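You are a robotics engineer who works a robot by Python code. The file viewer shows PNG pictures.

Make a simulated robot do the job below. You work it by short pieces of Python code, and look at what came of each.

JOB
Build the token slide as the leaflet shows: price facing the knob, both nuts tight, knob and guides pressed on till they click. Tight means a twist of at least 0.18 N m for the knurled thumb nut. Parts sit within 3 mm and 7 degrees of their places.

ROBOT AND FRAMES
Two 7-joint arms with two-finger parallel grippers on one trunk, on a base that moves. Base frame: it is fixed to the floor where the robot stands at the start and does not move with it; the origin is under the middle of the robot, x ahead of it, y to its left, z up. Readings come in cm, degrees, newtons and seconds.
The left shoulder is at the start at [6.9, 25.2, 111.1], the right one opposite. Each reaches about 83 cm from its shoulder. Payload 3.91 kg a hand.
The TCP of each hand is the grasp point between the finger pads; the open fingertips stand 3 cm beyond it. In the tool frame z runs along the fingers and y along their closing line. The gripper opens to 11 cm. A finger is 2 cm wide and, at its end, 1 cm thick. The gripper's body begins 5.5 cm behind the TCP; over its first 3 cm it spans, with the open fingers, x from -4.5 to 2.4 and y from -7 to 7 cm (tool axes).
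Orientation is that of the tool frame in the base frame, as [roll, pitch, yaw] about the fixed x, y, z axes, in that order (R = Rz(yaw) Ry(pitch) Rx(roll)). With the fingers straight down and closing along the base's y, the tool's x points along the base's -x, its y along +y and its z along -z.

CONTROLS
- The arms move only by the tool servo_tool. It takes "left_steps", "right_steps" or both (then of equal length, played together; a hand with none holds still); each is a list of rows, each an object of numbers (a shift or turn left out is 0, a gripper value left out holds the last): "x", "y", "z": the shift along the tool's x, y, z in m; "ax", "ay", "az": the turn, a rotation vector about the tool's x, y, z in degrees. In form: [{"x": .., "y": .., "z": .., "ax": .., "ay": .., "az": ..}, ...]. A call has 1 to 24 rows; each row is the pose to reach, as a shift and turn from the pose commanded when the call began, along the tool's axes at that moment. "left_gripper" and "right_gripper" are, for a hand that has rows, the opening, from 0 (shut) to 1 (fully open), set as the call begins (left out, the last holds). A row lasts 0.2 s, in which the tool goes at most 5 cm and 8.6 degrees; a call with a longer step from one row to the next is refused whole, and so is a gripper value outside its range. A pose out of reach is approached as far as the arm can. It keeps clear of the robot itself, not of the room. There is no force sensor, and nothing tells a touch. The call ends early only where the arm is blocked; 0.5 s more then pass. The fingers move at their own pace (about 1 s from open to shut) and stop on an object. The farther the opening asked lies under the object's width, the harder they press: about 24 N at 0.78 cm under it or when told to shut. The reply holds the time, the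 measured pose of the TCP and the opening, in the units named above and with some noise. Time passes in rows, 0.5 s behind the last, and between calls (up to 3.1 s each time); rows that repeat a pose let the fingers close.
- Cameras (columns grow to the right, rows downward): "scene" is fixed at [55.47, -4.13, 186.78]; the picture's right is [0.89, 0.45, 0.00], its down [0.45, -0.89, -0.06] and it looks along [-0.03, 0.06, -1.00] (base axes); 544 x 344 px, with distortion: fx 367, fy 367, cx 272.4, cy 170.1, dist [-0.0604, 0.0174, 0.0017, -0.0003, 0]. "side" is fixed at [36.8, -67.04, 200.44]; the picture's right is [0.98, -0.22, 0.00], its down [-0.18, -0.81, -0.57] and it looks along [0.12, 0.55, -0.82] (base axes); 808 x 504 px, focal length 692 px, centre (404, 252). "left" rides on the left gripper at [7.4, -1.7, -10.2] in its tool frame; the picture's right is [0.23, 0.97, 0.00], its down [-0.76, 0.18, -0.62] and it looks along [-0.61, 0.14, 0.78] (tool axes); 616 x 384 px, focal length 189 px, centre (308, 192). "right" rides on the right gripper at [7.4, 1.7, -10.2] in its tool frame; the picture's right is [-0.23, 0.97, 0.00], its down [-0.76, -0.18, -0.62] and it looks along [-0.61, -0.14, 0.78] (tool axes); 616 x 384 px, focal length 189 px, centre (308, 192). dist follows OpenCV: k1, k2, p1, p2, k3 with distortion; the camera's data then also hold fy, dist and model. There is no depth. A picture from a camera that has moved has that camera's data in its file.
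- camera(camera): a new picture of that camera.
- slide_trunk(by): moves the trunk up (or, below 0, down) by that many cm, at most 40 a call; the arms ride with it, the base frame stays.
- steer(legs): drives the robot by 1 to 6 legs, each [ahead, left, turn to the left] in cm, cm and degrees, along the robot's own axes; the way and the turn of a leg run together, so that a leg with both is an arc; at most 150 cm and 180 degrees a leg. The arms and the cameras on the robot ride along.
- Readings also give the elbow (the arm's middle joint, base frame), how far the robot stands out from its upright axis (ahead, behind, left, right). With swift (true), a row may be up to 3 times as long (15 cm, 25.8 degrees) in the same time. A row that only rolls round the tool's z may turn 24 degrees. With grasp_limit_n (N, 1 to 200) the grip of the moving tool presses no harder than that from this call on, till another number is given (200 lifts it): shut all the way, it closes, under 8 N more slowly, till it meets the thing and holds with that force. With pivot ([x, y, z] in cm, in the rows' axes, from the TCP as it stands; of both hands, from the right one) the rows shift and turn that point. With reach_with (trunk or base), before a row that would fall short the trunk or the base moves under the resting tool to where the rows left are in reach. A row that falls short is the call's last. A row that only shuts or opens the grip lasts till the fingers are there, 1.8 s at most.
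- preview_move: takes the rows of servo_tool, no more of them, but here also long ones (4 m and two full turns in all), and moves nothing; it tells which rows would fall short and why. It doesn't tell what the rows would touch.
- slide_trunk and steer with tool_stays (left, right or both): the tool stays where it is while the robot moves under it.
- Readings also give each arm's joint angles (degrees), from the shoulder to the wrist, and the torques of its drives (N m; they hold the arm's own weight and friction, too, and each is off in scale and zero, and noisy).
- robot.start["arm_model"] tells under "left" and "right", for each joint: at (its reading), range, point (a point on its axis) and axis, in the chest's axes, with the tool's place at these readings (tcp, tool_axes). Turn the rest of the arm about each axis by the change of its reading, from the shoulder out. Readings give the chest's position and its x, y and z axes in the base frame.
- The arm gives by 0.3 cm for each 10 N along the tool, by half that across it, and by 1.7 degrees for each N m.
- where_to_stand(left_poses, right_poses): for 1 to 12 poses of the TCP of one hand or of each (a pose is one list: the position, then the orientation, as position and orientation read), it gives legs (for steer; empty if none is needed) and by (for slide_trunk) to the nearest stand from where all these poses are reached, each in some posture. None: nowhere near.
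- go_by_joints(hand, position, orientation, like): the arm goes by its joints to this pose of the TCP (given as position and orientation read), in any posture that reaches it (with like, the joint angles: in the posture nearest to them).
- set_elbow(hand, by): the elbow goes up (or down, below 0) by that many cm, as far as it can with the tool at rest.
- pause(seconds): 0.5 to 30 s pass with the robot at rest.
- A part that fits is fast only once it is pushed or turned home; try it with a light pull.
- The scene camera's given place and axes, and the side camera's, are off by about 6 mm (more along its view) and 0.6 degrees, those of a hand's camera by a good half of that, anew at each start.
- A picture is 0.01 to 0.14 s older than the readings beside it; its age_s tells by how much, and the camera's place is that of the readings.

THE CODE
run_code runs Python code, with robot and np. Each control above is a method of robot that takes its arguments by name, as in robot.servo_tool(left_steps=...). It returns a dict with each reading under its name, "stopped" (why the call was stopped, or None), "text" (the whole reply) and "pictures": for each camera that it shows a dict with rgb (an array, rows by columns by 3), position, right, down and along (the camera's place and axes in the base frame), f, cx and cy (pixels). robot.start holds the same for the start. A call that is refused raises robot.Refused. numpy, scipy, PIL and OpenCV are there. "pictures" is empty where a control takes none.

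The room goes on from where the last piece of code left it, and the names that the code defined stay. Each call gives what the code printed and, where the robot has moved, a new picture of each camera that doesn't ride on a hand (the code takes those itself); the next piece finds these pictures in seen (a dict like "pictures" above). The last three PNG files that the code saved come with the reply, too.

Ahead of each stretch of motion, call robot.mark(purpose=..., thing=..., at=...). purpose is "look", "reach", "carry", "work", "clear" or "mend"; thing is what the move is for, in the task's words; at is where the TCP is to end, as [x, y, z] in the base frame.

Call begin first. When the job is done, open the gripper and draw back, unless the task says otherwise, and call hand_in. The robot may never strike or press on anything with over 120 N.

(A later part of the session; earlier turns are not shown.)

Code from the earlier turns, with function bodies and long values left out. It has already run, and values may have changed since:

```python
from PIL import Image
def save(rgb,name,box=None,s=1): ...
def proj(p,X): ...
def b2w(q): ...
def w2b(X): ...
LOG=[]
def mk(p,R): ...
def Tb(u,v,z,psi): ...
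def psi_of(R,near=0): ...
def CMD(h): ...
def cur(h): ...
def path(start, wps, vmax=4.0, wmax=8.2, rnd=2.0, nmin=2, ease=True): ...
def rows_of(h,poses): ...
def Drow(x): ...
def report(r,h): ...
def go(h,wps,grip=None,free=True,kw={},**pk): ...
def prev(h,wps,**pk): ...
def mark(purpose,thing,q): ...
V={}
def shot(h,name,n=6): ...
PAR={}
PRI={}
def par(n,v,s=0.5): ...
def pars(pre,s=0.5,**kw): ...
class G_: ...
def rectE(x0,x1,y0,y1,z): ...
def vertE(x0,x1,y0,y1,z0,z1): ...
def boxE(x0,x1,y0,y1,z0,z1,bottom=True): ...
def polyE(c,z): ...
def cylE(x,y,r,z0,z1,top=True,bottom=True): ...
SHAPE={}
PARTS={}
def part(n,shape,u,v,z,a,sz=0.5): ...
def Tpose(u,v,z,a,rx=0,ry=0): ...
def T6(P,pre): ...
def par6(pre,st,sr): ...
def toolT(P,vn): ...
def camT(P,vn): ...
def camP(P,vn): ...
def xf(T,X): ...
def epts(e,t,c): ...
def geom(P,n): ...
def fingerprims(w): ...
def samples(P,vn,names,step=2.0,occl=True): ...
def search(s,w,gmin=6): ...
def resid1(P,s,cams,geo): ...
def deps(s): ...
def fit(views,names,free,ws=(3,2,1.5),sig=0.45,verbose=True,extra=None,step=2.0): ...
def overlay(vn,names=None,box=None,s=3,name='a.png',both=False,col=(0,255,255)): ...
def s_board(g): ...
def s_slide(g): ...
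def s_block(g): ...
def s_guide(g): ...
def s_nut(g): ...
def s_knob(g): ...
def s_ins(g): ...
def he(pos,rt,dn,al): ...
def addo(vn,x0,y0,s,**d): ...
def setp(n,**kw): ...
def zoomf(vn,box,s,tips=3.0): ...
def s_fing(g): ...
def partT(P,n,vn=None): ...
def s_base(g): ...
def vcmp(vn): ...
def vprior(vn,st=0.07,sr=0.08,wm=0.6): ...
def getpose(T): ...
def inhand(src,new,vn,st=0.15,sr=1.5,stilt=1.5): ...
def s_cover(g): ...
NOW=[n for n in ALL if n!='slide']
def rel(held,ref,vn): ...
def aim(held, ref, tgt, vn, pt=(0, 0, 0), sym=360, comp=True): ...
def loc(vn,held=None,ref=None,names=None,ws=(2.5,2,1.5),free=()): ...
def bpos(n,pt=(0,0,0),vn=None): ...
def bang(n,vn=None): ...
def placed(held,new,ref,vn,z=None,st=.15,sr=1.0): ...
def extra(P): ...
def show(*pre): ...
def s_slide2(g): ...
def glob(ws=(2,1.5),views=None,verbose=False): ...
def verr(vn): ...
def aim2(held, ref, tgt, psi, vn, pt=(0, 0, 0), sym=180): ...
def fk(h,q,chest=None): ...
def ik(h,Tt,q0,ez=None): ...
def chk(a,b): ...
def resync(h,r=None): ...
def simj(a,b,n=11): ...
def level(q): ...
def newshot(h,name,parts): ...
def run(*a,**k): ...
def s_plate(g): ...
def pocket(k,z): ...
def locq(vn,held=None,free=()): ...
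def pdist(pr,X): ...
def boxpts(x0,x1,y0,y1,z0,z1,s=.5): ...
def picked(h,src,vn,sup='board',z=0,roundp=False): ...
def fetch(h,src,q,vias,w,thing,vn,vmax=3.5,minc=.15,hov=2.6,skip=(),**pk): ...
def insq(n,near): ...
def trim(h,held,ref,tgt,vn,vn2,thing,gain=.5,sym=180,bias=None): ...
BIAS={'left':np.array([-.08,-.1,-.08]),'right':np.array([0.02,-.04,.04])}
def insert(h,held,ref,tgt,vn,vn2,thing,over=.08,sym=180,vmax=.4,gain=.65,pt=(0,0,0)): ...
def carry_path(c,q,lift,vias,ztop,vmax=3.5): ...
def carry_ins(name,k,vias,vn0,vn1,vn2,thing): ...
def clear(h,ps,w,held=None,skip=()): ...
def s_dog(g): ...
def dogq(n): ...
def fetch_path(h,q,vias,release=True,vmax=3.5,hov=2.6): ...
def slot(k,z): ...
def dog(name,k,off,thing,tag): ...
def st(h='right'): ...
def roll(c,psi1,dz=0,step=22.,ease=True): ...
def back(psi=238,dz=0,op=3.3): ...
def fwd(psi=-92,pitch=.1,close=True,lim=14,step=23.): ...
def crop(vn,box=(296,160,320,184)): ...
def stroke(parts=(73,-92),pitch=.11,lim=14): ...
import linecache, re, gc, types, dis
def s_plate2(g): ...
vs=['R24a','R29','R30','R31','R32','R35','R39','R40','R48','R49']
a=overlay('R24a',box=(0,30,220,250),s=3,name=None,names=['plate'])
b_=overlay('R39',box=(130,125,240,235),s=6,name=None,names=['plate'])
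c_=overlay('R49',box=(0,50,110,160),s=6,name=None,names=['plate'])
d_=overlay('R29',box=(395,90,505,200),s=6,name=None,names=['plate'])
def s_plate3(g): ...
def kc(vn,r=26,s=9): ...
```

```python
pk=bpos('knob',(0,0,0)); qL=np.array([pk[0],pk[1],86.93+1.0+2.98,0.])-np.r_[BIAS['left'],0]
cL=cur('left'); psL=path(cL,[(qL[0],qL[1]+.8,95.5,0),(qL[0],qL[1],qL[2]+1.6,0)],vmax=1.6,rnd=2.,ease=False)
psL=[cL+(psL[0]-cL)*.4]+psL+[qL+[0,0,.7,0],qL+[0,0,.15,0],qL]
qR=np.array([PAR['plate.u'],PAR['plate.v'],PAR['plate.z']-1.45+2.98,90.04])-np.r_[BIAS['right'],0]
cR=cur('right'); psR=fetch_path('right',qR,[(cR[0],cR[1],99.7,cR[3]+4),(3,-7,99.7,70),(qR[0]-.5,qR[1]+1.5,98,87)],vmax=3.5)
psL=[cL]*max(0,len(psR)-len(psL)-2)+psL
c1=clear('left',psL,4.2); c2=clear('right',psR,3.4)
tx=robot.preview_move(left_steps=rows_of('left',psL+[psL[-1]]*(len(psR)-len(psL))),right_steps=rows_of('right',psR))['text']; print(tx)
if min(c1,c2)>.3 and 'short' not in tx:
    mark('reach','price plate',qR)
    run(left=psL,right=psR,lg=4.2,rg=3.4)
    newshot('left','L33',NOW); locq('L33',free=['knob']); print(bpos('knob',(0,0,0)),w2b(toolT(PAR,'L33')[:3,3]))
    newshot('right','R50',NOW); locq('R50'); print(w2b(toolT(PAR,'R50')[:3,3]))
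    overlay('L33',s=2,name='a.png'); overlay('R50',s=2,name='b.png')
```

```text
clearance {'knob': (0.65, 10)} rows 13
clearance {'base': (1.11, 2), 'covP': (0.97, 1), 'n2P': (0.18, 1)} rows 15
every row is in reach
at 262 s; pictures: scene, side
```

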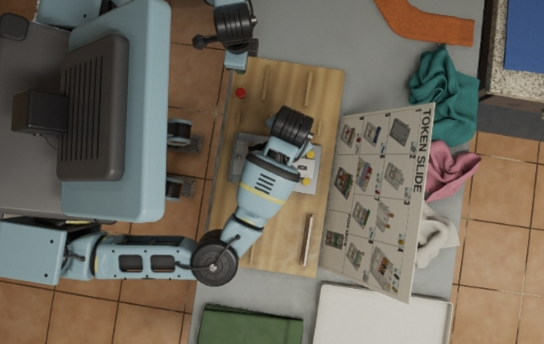

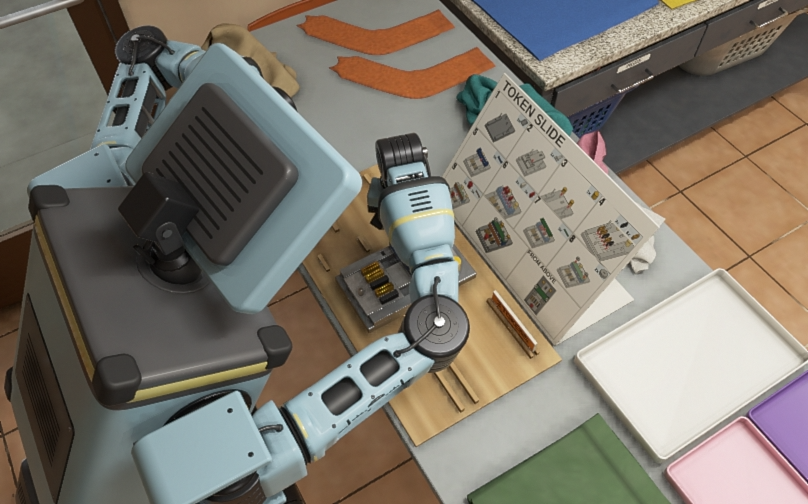

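```python
c1_=cR+[0,0,1.9,0]
psR=[cR,cR+[0,0,.7,0],c1_]+path(c1_,[(cR[0],cR[1]-.3,100,cR[3]+4),(3,-7,100,70),(qR[0]-.5,qR[1]+1.5,98,87),(qR[0],qR[1],qR[2]+3.5,qR[3]),(qR[0],qR[1],qR[2]+1.6,qR[3])],vmax=3.5,rnd=1.5,ease=False)+[qR+[0,0,.7,0],qR+[0,0,.15,0],qR]
psL=[cL]*max(0,len(psR)-len(psL)-1)+psL
c1=clear('left',psL,4.2); c2=clear('right',psR,3.4)
tx=robot.preview_move(left_steps=rows_of('left',psL+[psL[-1]]*(len(psR)-len(psL))),right_steps=rows_of('right',psR))['text']; print(tx)
if min(c1,c2)>.3 and 'short' not in tx:
    mark('reach','price plate',qR)
    run(left=psL,right=psR,lg=4.2,rg=3.4)
    newshot('left','L33',NOW); locq('L33',free=['knob']); print(bpos('knob',(0,0,0)),w2b(toolT(PAR,'L33')[:3,3]))
    newshot('right','R50',NOW); locq('R50'); print(w2b(toolT(PAR,'R50')[:3,3]))
    overlay('L33',s=2,name='a.png'); overlay('R50',s=2,name='b.png')
```

```text
clearance {'knob': (0.65, 11)} rows 14
clearance {'blockP': (1.1, 1), 'd2P': (1.12, 1), 'covP': (0.73, 1), 'n2P': (0.4, 1)} rows 15
every row is in reach
left t 265.1 cmd [-14.75  17.72  90.99   0.  ] err [ 0.03 -0.2   0.14] rot [-0.1 -0.1  0.1] w 4.17 
   q [118.9, 50.3, -92.9, 133.8, 87.9, -87.8, 83.8] tq [12.78, 1.03, 7.18, -0.43, 0.23, -0.11, 0.08] elb [-21.  48. 111.]
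right t 265.1 cmd [  8.84 -18.92  92.34  90.04] err [0.07 0.01 0.  ] rot [-0.    0.1  -0.04] w 3.4 
   q [113.7, 27.7, -81.3, 75.2, 84.1, -95.0, -43.1] tq [26.5, -1.46, 9.28, 1.31, -0.16, -0.19, 0.01] elb [-14. -39. 109.]
L33 verr [-0.07 -0.19 -0.    0.18]
[-14.92  17.67  86.93] [-14.82  17.53  90.99]
R50 verr [ 0.04  0.05  0.02 -0.15]
[  8.88 -18.87  92.36]
at 265 s; pictures: scene, side, a.png, b.png
```

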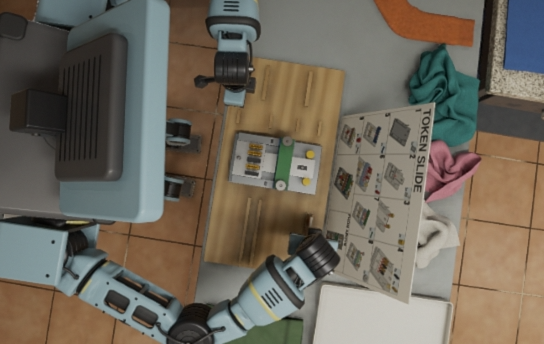

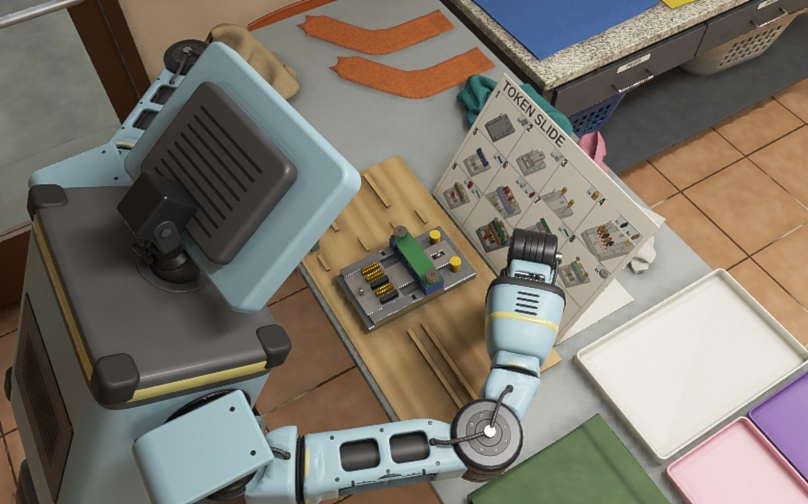

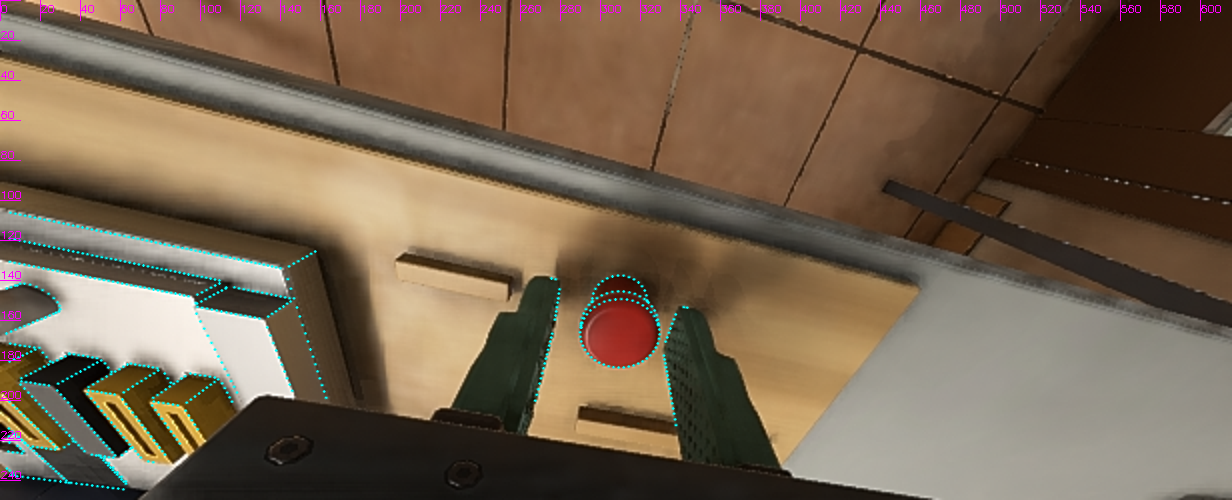

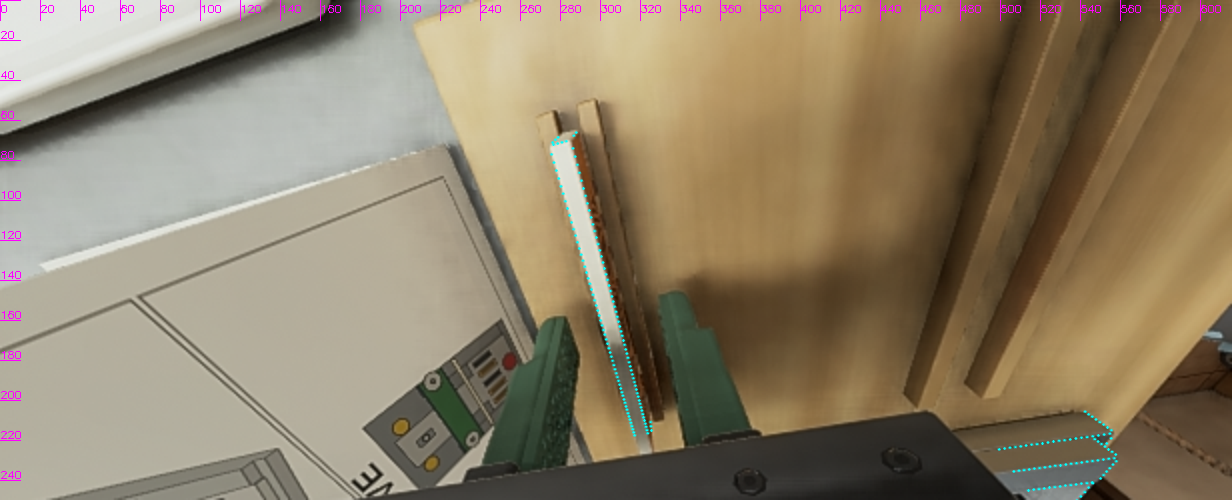

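```python
cL=cur('left'); cR=cur('right'); mark('reach','knob',cL)
run(left=[cL],right=[cR],lg=0,rg=0,free=False,grasp_limit_n=12)
picked('left','knob','L34',sup='board',z=0,roundp=True)
picked('right','plate','R51',sup='board',z=PAR['plate.z']-86.93)
a=overlay('L34',box=(270,120,350,200),s=7,name=None,both=True); b_=overlay('R51',box=(255,50,345,230),s=1120/180/2,name=None,both=True)
save(a,'a.png'); overlay('R51',box=(250,50,350,230),s=4,name='b.png',both='h')
```

```text
left t 267.1 cmd [-14.75  17.72  90.99   0.  ] err [ 0.03 -0.19  0.15] rot [-0.1 -0.2  0.1] w 2.66 
   q [118.9, 50.4, -92.9, 133.8, 87.9, -87.8, 83.8] tq [12.51, 0.73, 7.47, -0.46, 0.22, -0.11, 0.09] elb [-21.  48. 111.]
right t 267.1 cmd [  8.84 -18.92  92.34  90.04] err [ 0.08  0.03 -0.01] rot [-0.    0.1  -0.04] w 0.52 
   q [113.7, 27.7, -81.2, 75.2, 84.0, -95.0, -43.1] tq [26.7, -1.2, 9.47, 1.26, -0.09, -0.21, -0.02] elb [-14. -39. 109.]
knobH {'u': -0.122, 'v': 0.001, 'z': -4.064}
L34 verr [-0.06 -0.17  0.01  0.18] rel [-12.26  17.46   0.     0.1   -0.13  -0.18]
plateH {'u': -0.051, 'v': -0.008, 'z': -1.511, 'a': -89.949}
R51 verr [ 0.06  0.1   0.01 -0.07] rel [ 11.55 -18.96   3.91  -0.     0.     0.08]
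at 267 s; pictures: scene, side, a.png, b.png
```

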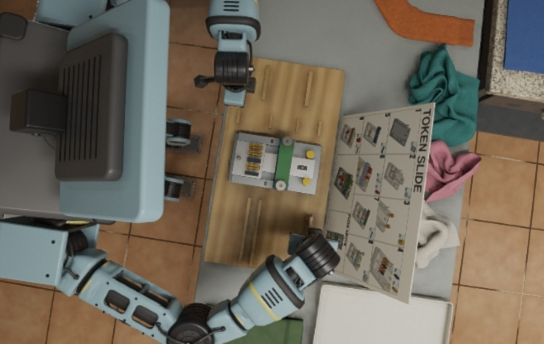

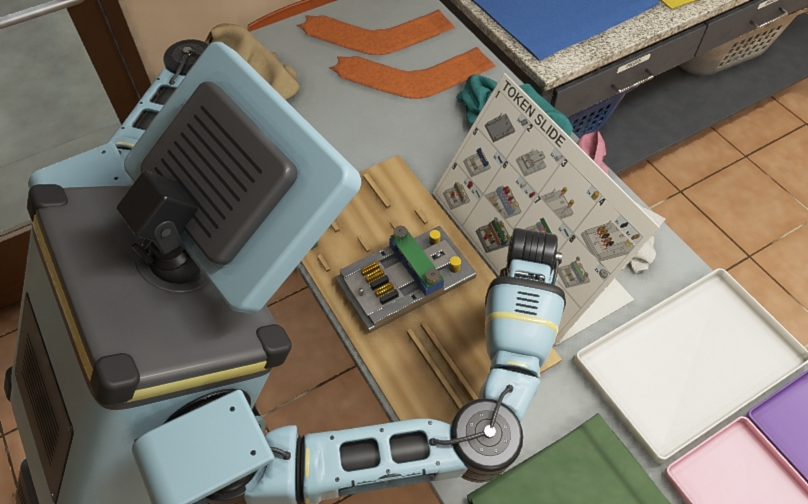

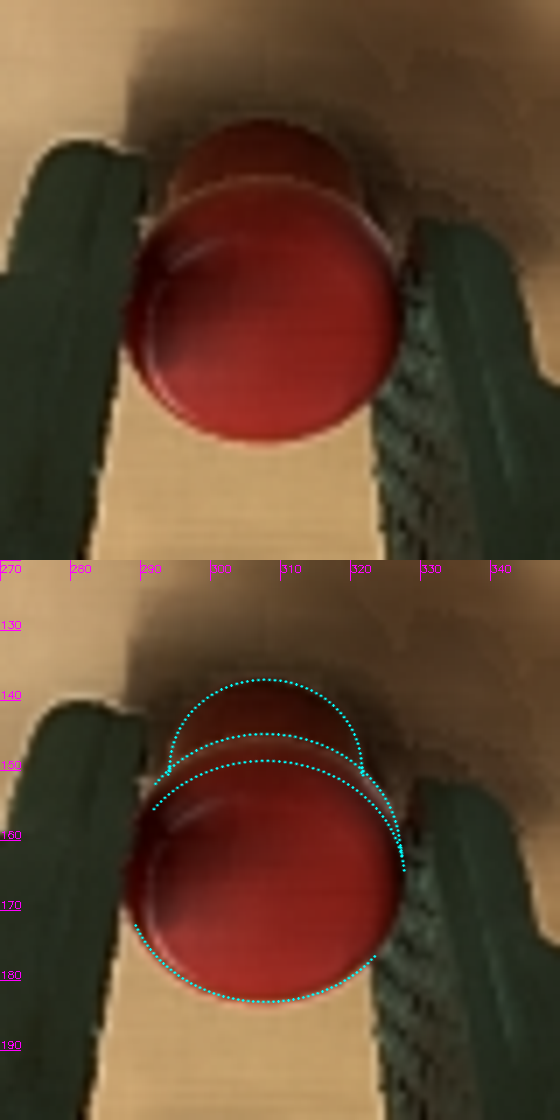

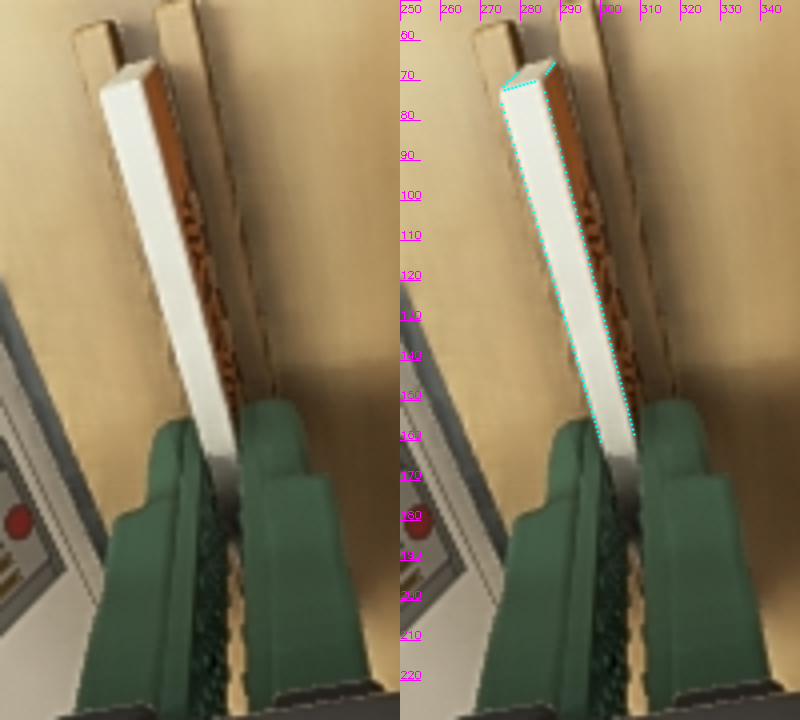

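```python
vs=['L29','L30','L31','L33','R29','R32','R35','R37']
print({k:round(v,3) for k,v in PAR.items() if k.startswith('Slide')}); print(bpos('slideP',(PAR['Slide.kx'],0,0)))
fit(vs,['slideP'],['slideP'],ws=(2,1.5),verbose=False); show('slideP'); print(bpos('slideP',(PAR['Slide.kx'],0,0)))
def pc(vn,r=18,s=9):
    uv=proj(camP(PAR,vn),np.array([b2w(bpos('slideP',(PAR['Slide.kx'],0,.8)))]))[0].round().astype(int); y=max(uv[1],r); x=max(uv[0],r)
    return overlay(vn,box=(x-r,y-r,x+r,y+r),s=s,name=None,names=['slideP'],both=True)
save(np.hstack([pc(v) for v in ('L29','L31','L33','R32')]),'b.png')
```

```text
{'Slide.x1': 3.188, 'Slide.wt': 2.489, 'Slide.xs': -10.384, 'Slide.wh': 4.619, 'Slide.x0': -18.155, 'Slide.t': 1.149, 'Slide.sl': 1.29, 'Slide.sw': 0.597, 'Slide.px': -12.977, 'Slide.pl': 1.834, 'Slide.pp': 1.797, 'Slide.pw': 0.534, 'Slide.kx': -16.979, 'Slide.kr': 0.485, 'Slide.kh': 1.475}
[-12.37   0.04  89.95]
slideP {'u': 5.0, 'v': -0.058, 'z': 1.183, 'a': -0.161}
[-12.38   0.04  89.96]
at 267 s; pictures: b.png
```

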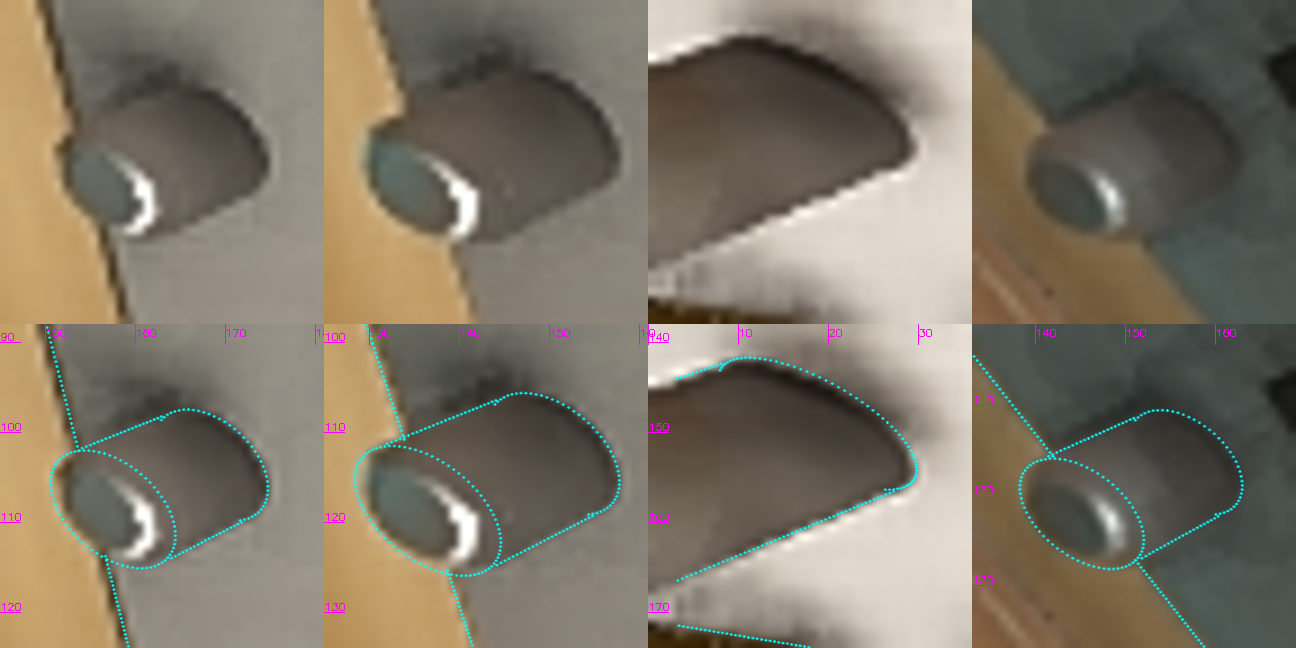

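```python
KX=PAR['Slide.kx']
q=aim2('knobH','slideP',(KX,0,2.0,None),0,'L34')-np.r_[BIAS['left'],0]; print(q)
c=cur('left'); wL=[(c[0],c[1]-.2,95,0),(c[0]+.6,c[1]-5,97.2,0),(q[0]-.1,q[1]+1.2,97.2,0),q]
ps=path(c,wL,vmax=2.8,rnd=2.0); ps.append(q)
cl=clear('left',ps,2.66,held='knobH'); tx=robot.preview_move(left_steps=rows_of('left',ps))['text']; print(tx)
if cl>.3 and 'short' not in tx:
    mark('carry','knob',q); run(left=ps)
    newshot('left','L35',NOW+['knobH']); locq('L35'); print(rel('knobH','slideP','L35'),KX)
    overlay('L35',s=2,name='a.png')
    save(np.hstack([overlay(v,box=(270,110,350,200),s=7,name=None,names=['knobH','slideP'],both=True) for v in('L34','L35')]),'b.png')
```

```text
[-12.18   0.14  96.11   0.  ]
clearance {'slideP': (0.6, 9)} rows 11
every row is in reach
left t 269.6 cmd [-12.18   0.14  96.11   0.  ] err [-0.07 -0.18 -0.1 ] rot [-0.2 -0.1  0.1] w 2.66 
   q [125.5, 17.1, -89.9, 112.5, 96.5, -89.3, 95.7] tq [15.75, 1.59, 9.1, -1.19, 0.28, -0.17, 0.01] elb [-12.  31. 115.]
L35 verr [-0.08 -0.1  -0.07  0.13]
[-16.98  -0.02   2.01   0.26  -0.17  -0.09] -16.978662479047614
at 270 s; pictures: scene, side, a.png, b.png
```

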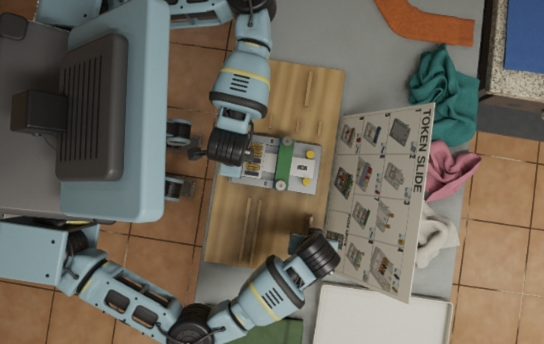

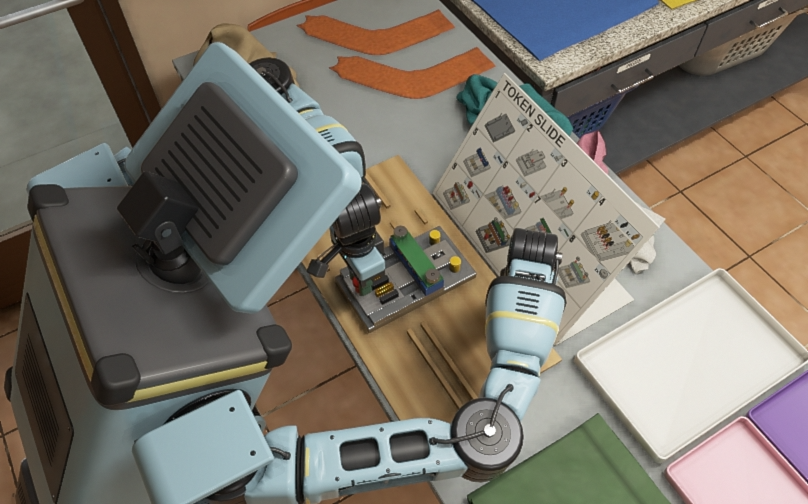

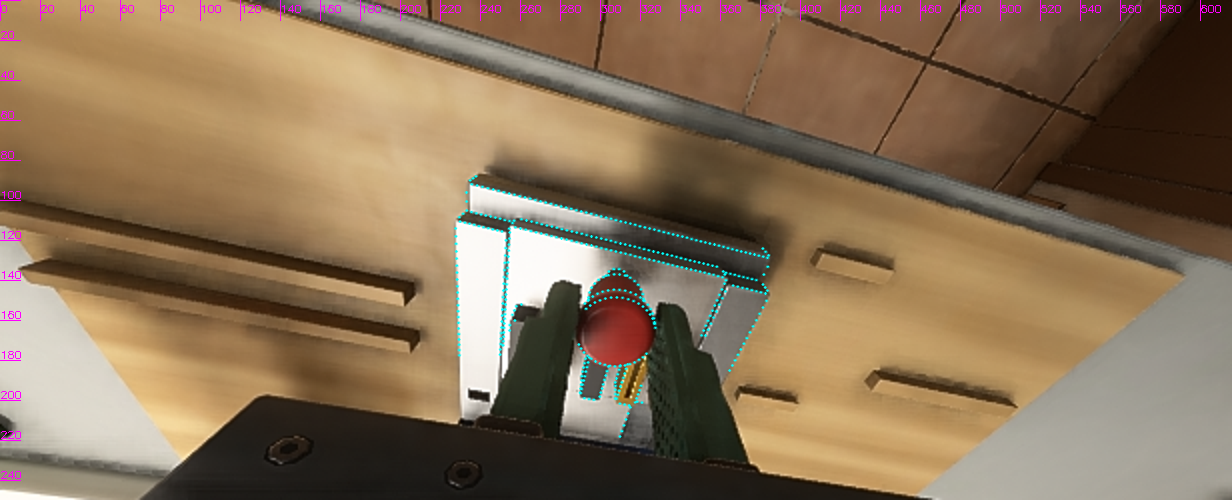

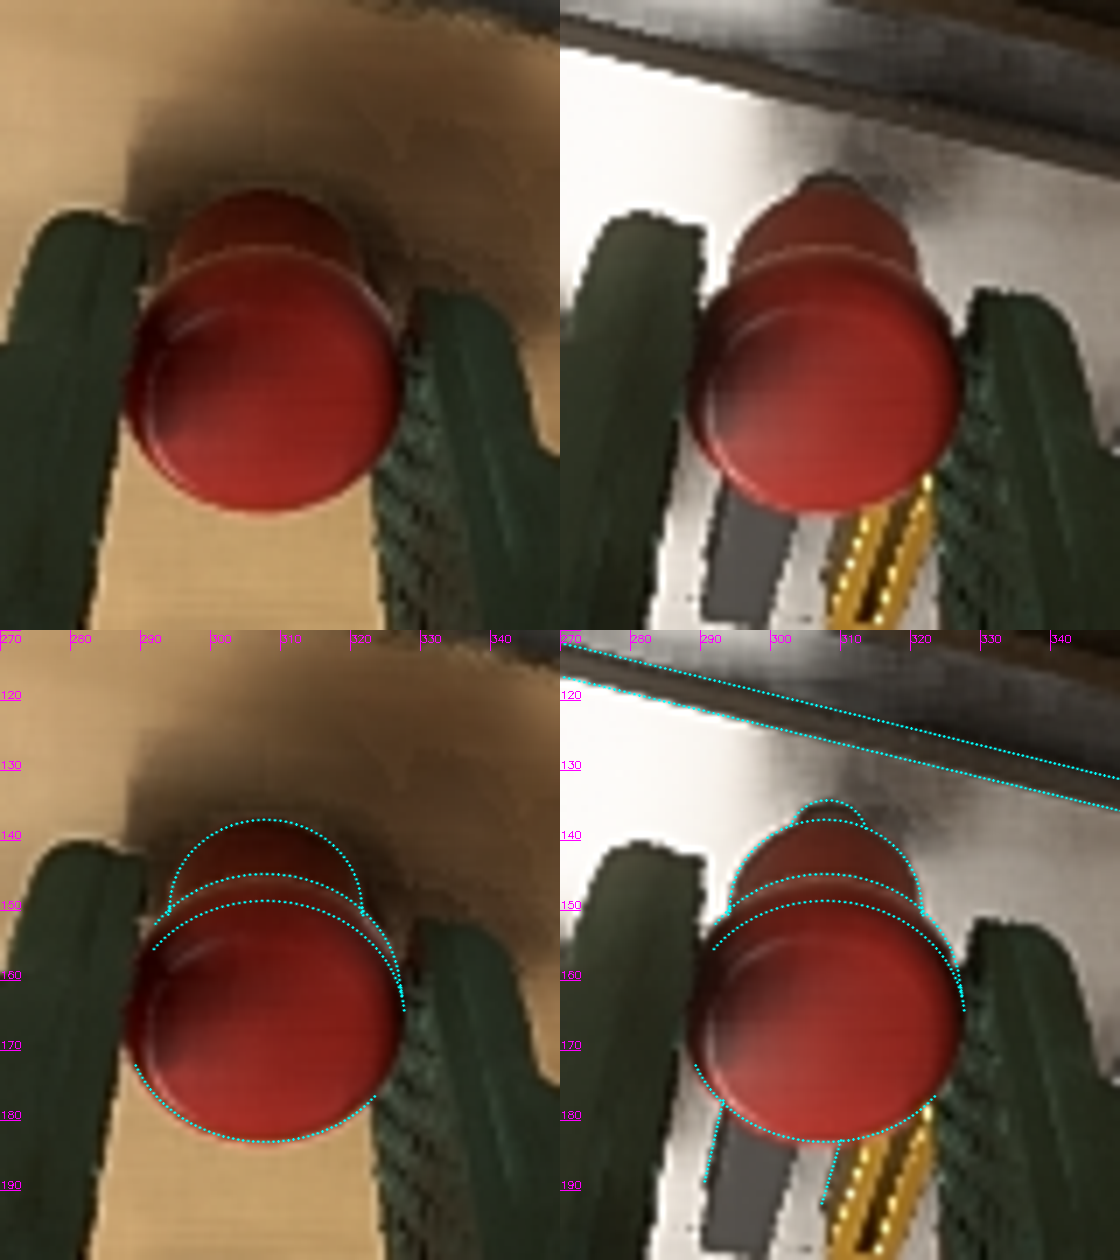

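```python
e=insert('left','knobH','slideP',(KX,0,0.85,None),'L35','L36','knob',over=0,vmax=.3); st('left')
if e[2]<.97 and abs(verr('L36')[2])<.16:
    q=aim('knobH','slideP',(KX,0,0,None),'L36'); c=cur('left'); q[:2]=c[:2]+(q[:2]-c[:2])*.5; print(q); qK=q.copy()
    mark('work','knob',q)
    ps=[c]+path(c,[(q[0],q[1],q[2]-.1,q[3]),(q[0],q[1],q[2]-.62,q[3])],vmax=.35,rnd=.1)
    run(left=ps,lg=0,free=False,grasp_limit_n=200); st('left')
    newshot('left','L37',NOW+['knobH']); locq('L37'); print(rel('knobH','slideP','L37'))
save(np.hstack([overlay(v,box=(270,110,350,200),s=6,name=None,names=['knobH','slideP'],both=True) for v in('L35','L36','L37') if v in V]),'b.png')
```

```text
left t 271.1 cmd [-12.18   0.16  94.96   0.  ] err [-0.08 -0.1  -0.1 ] rot [-0.1 -0.1  0.1] w 2.66 
   q [124.4, 17.2, -90.8, 112.7, 95.1, -88.6, 95.8] tq [15.21, 0.9, 8.33, -1.45, 0.02, -0.11, 0.09] elb [-12.  31. 114.]
L36 verr [-0.08 -0.07 -0.07  0.15]
rel [-16.97   0.04   0.86   0.28  -0.1   -0.09] tgt [-16.98   0.     0.85]
meas [-12.26   0.05  94.86] err [-0.08 -0.1  -0.1 ] j7 95.8 tq [15.21, 0.9, 8.33, -1.45, 0.02, -0.11, 0.09] w 2.66
[-12.19   0.14  94.09   0.  ]
left t 272.6 cmd [-12.19   0.14  93.47   0.  ] err [-0.17 -0.06  0.73] rot [-0.1 -0.3  0.1] w 2.62 
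   q [123.6, 17.1, -91.4, 112.8, 93.9, -88.2, 96.0] tq [9.83, 0.07, 3.63, -0.88, -0.08, 0.5, 0.1] elb [-12.  31. 114.]
meas [-12.36   0.07  94.2 ] err [-0.17 -0.06  0.73] j7 96.0 tq [9.83, 0.07, 3.63, -0.88, -0.08, 0.5, 0.1] w 2.62
L37 verr [-0.13 -0.08  0.71  0.15]
[-17.01   0.01   0.15   0.28  -0.1   -0.27]
at 273 s; pictures: scene, side, b.png
```

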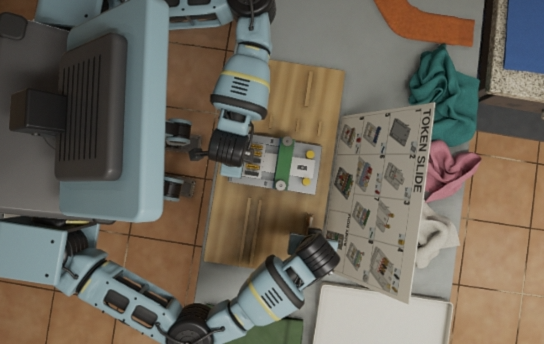

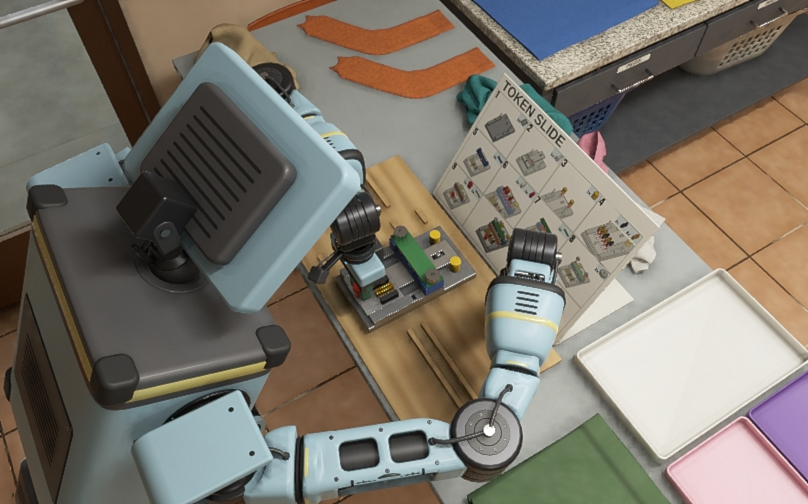

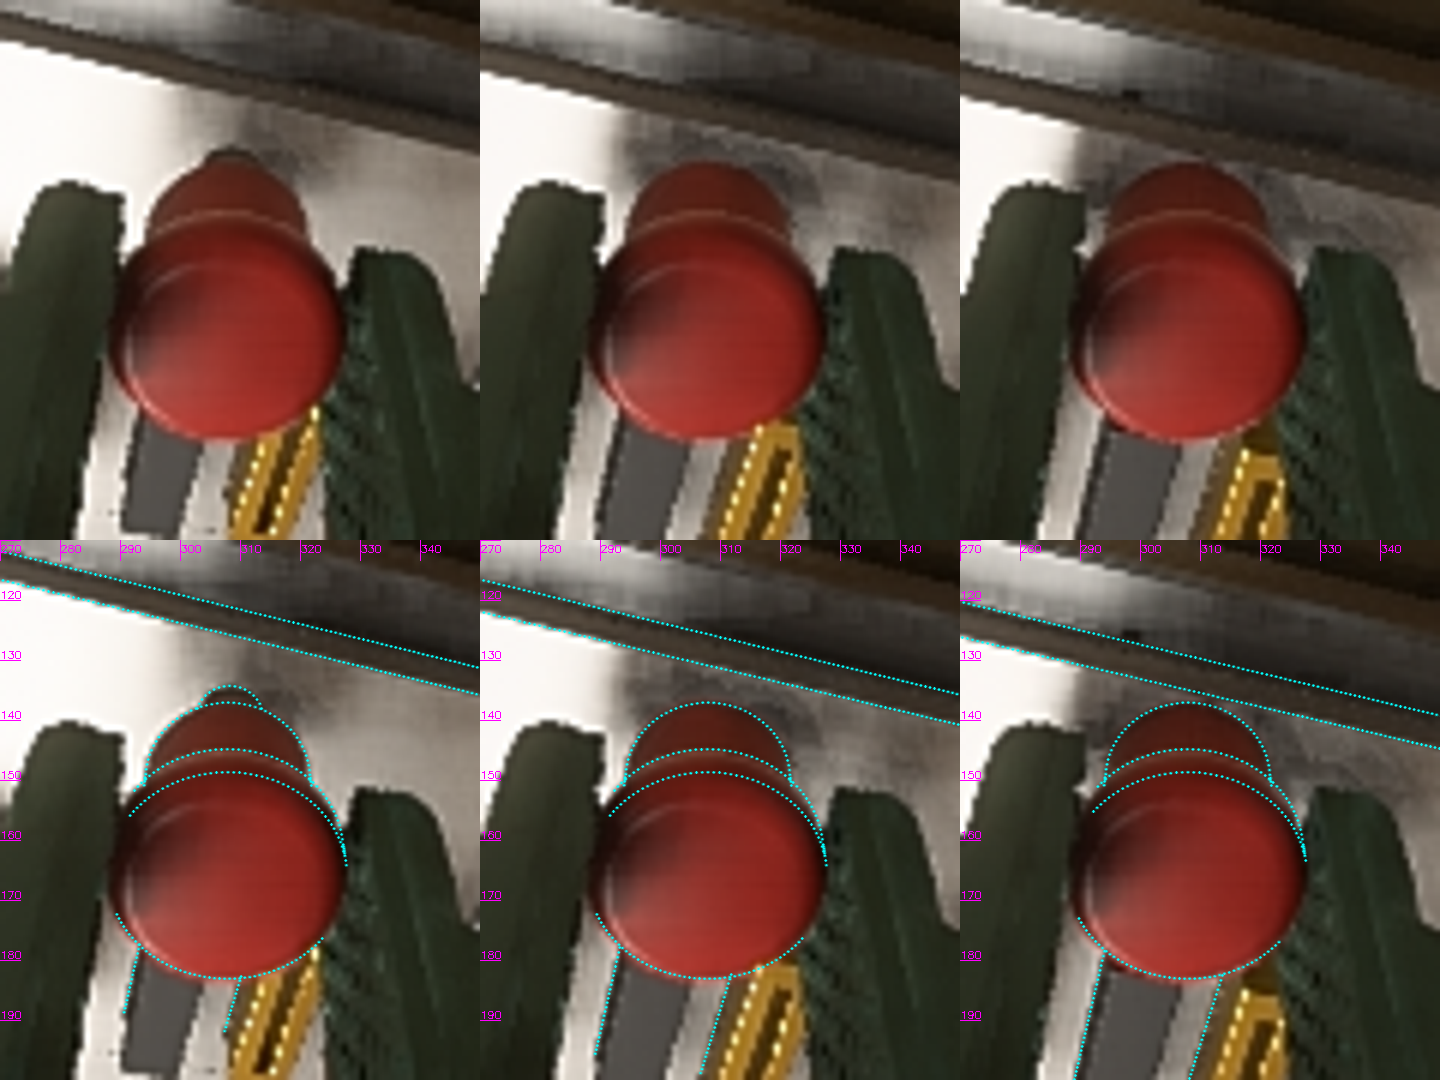

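```python
for hd,vns in (('g1H',['L11','L12','L13']),('g2H',['R5','R6','R7'])):
    for vn in vns:
        if vn in V and hd in V[vn]['parts']: print(vn,rel(hd,'base',vn)[:3],verr(vn))
show('g1P','g2P','Guide')
for r in LOG:
    if 15<r['t']<48: print(r['t'],r['left_position'][2],r['left_joint torques'][0],r['left_joint torques'][2],'|',r['right_position'][2],r['right_joint torques'][0],r['right_joint torques'][2])
```

```text
L11 [6.46 3.63 0.13] [-0.12 -0.02  0.15 -0.03]
L12 [6.47 3.61 0.07] [-0.12 -0.04  0.58  0.01]
L13 [6.46 3.61 0.06] [-0.11 -0.04 -0.34 -0.02]
R5 [ 6.47 -3.61  1.27] [ 0.02 -0.12  0.08 -0.04]
R6 [ 6.48 -3.64  0.13] [ 0.02 -0.16  0.76 -0.14]
R7 [ 6.49 -3.63  0.12] [ 0.04 -0.15 -0.19 -0.09]
g1P {'u': 6.503, 'v': 3.604, 'z': 0.128}
g2P {'u': 6.492, 'v': -3.616, 'z': 0.129}
Guide {'r': 1.033, 'h': 2.567}
17.4 94.79 13.59 7.84 | 109.18 13.65 6.66
18.5 91.21 13.55 7.92 | 109.18 13.55 6.59
19.0 91.2 13.68 8.19 | 109.18 13.33 6.59
21.3 95.58 19.31 8.25 | 109.18 13.28 6.65
22.8 93.29 15.94 6.58 | 109.24 12.95 6.58
23.8 93.39 12.23 4.52 | 109.23 13.52 6.74
24.8 93.38 21.17 10.26 | 109.16 14.05 6.75
28.1 94.29 13.02 8.21 | 94.64 21.41 8.46
29.3 90.9 12.49 7.3 | 91.3 21.7 8.45
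30.3 90.91 12.15 8.12 | 91.3 21.06 8.51
31.9 90.92 12.19 7.6 | 97.39 25.1 9.7
33.9 90.91 12.91 7.67 | 104.52 13.36 7.29
39.2 90.91 12.91 7.86 | 104.4 9.69 7.08
42.3 90.91 12.04 7.76 | 95.53 26.07 9.32
43.4 90.91 12.54 7.89 | 94.41 25.69 8.92
44.7 90.94 12.39 7.82 | 93.32 16.91 5.07
45.7 90.92 13.04 7.72 | 93.3 29.25 10.93
at 273 s; pictures: none, as the robot has not moved
```

```python
c=cur('left'); q=np.r_[c[:2],qK[2]+.15+.38,c[3]]; mark('work','knob',q)
go('left',[q],vmax=.45,free=False); st('left')
newshot('left','L38',NOW+['knobH']); locq('L38'); print(rel('knobH','slideP','L38'))
save(np.hstack([overlay(v,box=(250,100,370,210),s=5,name=None,names=['knobH','slideP','base'],both=True) for v in('L37','L38') if v in V]),'b.png')
```

```text
left t 273.8 cmd [-12.19   0.14  94.62   0.  ] err [-0.06 -0.23 -0.2 ] rot [-0.  -0.   0.3] w 2.62 
   q [123.7, 17.1, -91.0, 112.8, 94.5, -88.5, 95.8] tq [16.85, 1.09, 9.97, -1.47, 0.37, -0.13, 0.04] elb [-12.  31. 113.]
meas [-12.25  -0.1   94.42] err [-0.06 -0.23 -0.2 ] j7 95.8 tq [16.85, 1.09, 9.97, -1.47, 0.37, -0.13, 0.04] w 2.62
L38 verr [-0.08 -0.1  -0.33  0.32]
[-16.98  -0.     0.27   0.45  -0.01   0.04]
at 274 s; pictures: scene, side, b.png
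```

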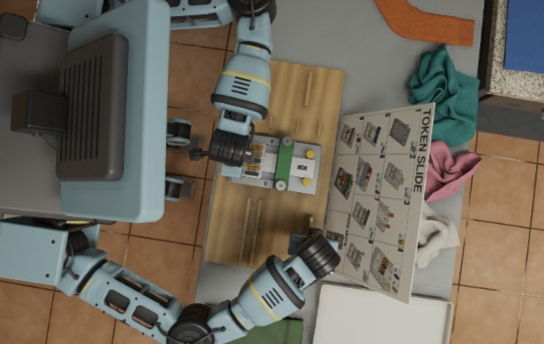

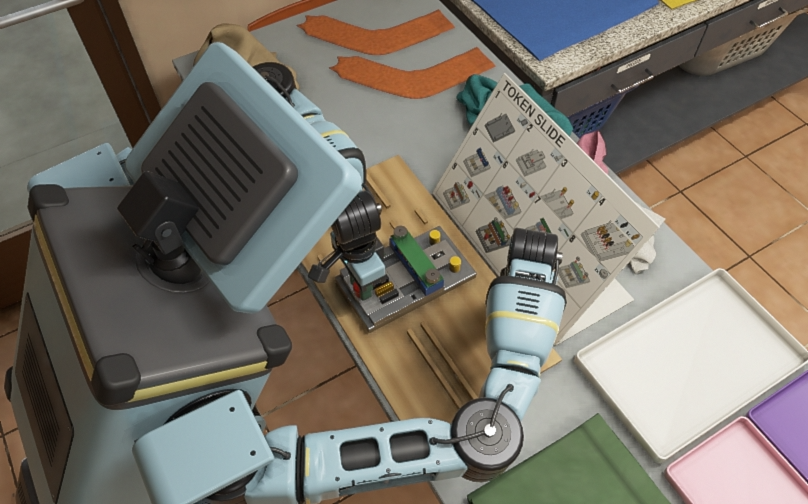

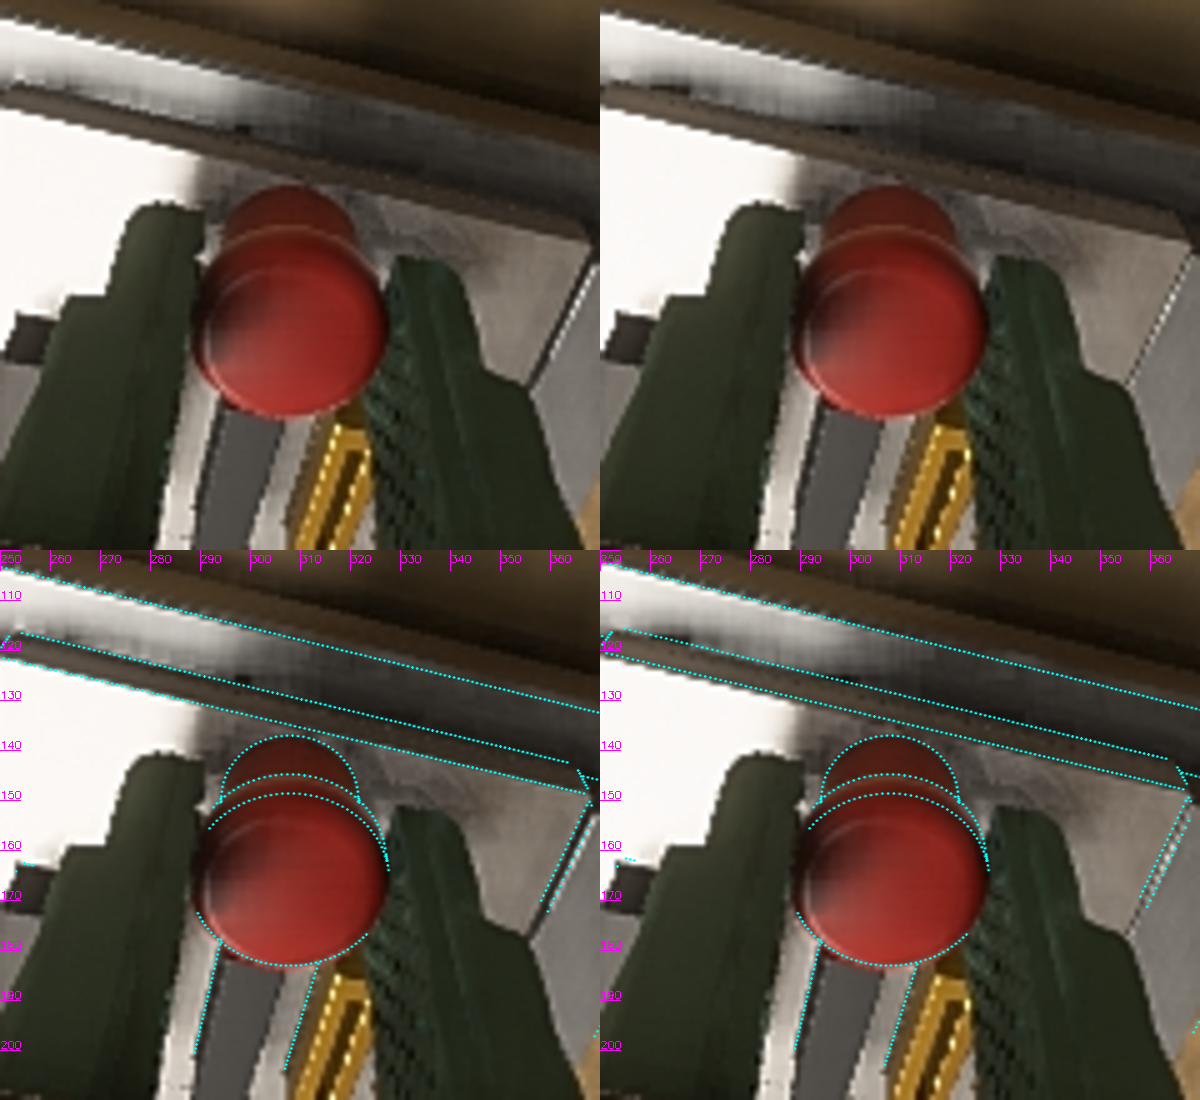

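```python
c=cur('left'); q=np.r_[c[:2],qK[2]+.08,c[3]]; mark('work','knob',q)
go('left',[q],vmax=.45,free=False)
newshot('left','L39',NOW+['knobH']); locq('L39'); print(rel('knobH','slideP','L39'))
placed('knobH','knobP','slideP','L39')
c=cur('left'); qL=np.array([-14,23,102,0.])
c1_=c+[0,0,2.0,0]
ps=[c,c+[0,0,.7,0],c1_]+path(c1_,[(c[0],c[1]+.5,99.5,0),qL],vmax=4,rnd=2.5)
if clear('left',ps,4.4)>.3:
    mark('clear','knob',qL); run(left=ps,lg=4.4)
# plan the plate's carry
PX=PAR['Base.px']; ZS=PAR['Base.rh']+PAR['Plate.h']
qR=aim2('plateH','base',(PX,0,ZS+1.2+.65,0),90,'R51')-np.r_[BIAS['right'],0]; print(qR)
cR=cur('right'); wR=[(cR[0],cR[1],96.5,cR[3]),(cR[0]-5,cR[1]+1,98.5,90),(qR[0]-.3,qR[1]-9,98.3,90),(qR[0],qR[1]-.5,97.8,qR[3]),qR]
psR=[cR+[0,0,.4,0]]+path(cR+[0,0,.4,0],wR,vmax=3,rnd=2.5); psR.append(qR)
clear('right',psR,.55,held='plateH'); print(robot.preview_move(right_steps=rows_of('right',psR))['text']); print(np.round(psR,1))
```

```text
left t 274.6 cmd [-12.19   0.14  94.17   0.  ] err [-0.16 -0.21 -0.03] rot [ 0.  -0.2  0.2] w 2.62 
   q [123.5, 17.1, -91.2, 112.9, 94.0, -88.3, 95.9] tq [14.76, 1.4, 8.21, -2.49, -0.38, -0.05, -0.02] elb [-12.  31. 114.]
L39 verr [-0.12 -0.09  0.01  0.19]
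[-17.01   0.01   0.16   0.31   0.02  -0.18]
clearance {'b1P': (1.07, 1), 'b2P': (1.02, 1), 'b3P': (0.99, 1), 'k2P': (1.0, 1), 'knobP': (0.78, 1)} rows 11
left t 277.5 cmd [-14.  23. 102.   0.] err [-0.13 -0.18 -0.03] rot [-0.2 -0.1  0.2] w 4.44 
   q [129.8, 59.1, -81.9, 130.7, 105.7, -99.1, 73.5] tq [11.66, -1.19, 7.37, -2.64, 0.26, -0.21, 0.1] elb [-25.  51. 115.]
[-4.44  0.1  96.21 89.92]
clearance {'base': (0.54, 6), 'blockP': (0.17, 7), 'd5P': (1.02, 7), 'covP': (-0.18, 7), 'n1P': (-0.42, 6)} rows 14
every row is in reach
[[  8.8 -18.9  92.7  90. ]
 [  8.8 -18.9  94.3  90. ]
 [  7.7 -18.7  96.8  90. ]
 [  5.2 -18.1  97.9  90. ]
 [  2.8 -16.7  98.4  90. ]
 [  0.8 -14.7  98.4  90. ]
 [ -1.2 -12.6  98.4  90. ]
 [ -3.2 -10.5  98.3  90. ]
 [ -4.5  -8.   98.2  90. ]
 [ -4.6  -5.2  98.1  90. ]
 [ -4.5  -2.3  97.9  89.9]
 [ -4.4  -0.2  97.2  89.9]
 [ -4.4   0.1  96.2  89.9]
 [ -4.4   0.1  96.2  89.9]]
at 277 s; pictures: scene, side
```

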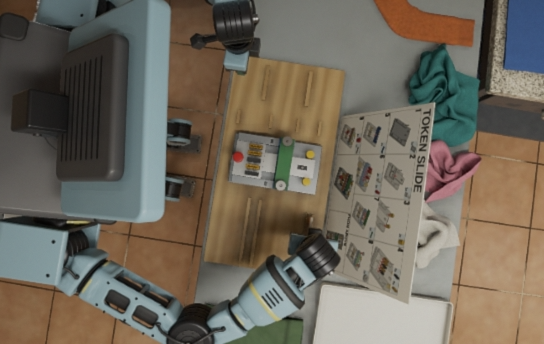

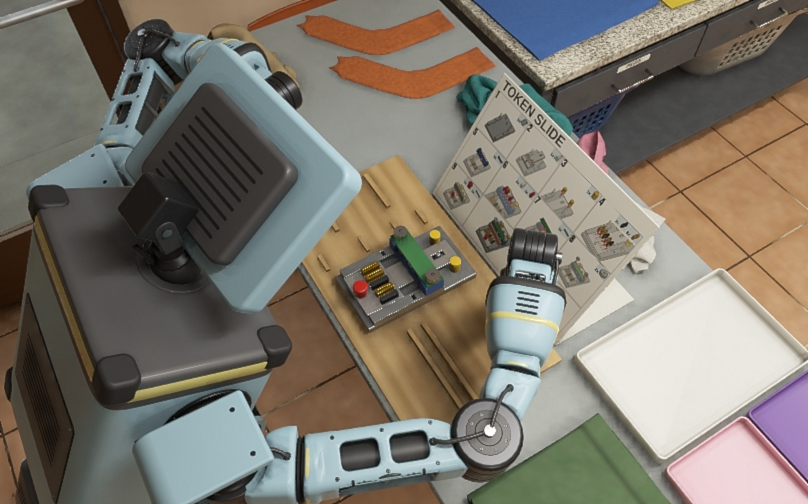

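```python
wR=[(cR[0],cR[1],96,cR[3]),(cR[0]-4,cR[1]+.3,97.4,90),(qR[0]-.4,-16,97.5,90),(qR[0]-.3,qR[1]-1.,97.5,qR[3]),qR]
psR=[cR+[0,0,.4,0]]+path(cR+[0,0,.4,0],wR,vmax=3,rnd=2.5); psR.append(qR)
cl=clear('right',psR,.55,held='plateH'); tx=robot.preview_move(right_steps=rows_of('right',psR))['text']; print(tx)
if cl>.4 and 'short' not in tx:
    mark('carry','price plate',qR); run(right=psR)
    newshot('right','R52',NOW+['plateH']); locq('R52'); print(rel('plateH','base','R52'),PX,ZS)
    overlay('R52',s=2,name='a.png'); overlay('R52',box=(262,50,312,100),s=12,name='b.png',both='h')
```

```text
clearance {'base': (0.62, 13), 'covP': (1.05, 13)} rows 15
every row is in reach
right t 280.8 cmd [-4.44  0.1  96.21 89.92] err [-0.07  0.01 -0.11] rot [-0.   -0.    0.08] w 0.53 
   q [117.7, 10.6, -81.7, 92.9, 89.3, -98.0, -7.8] tq [23.39, -0.9, 10.16, 0.97, -0.1, -0.2, -0.01] elb [-12. -30. 111.]
R52 verr [-0.08  0.04 -0.06 -0.  ]
[-4.11  0.04  5.86 -0.    0.06  0.01] -3.9874209940585055 4.095980033233145
at 281 s; pictures: scene, side, a.png, b.png
```

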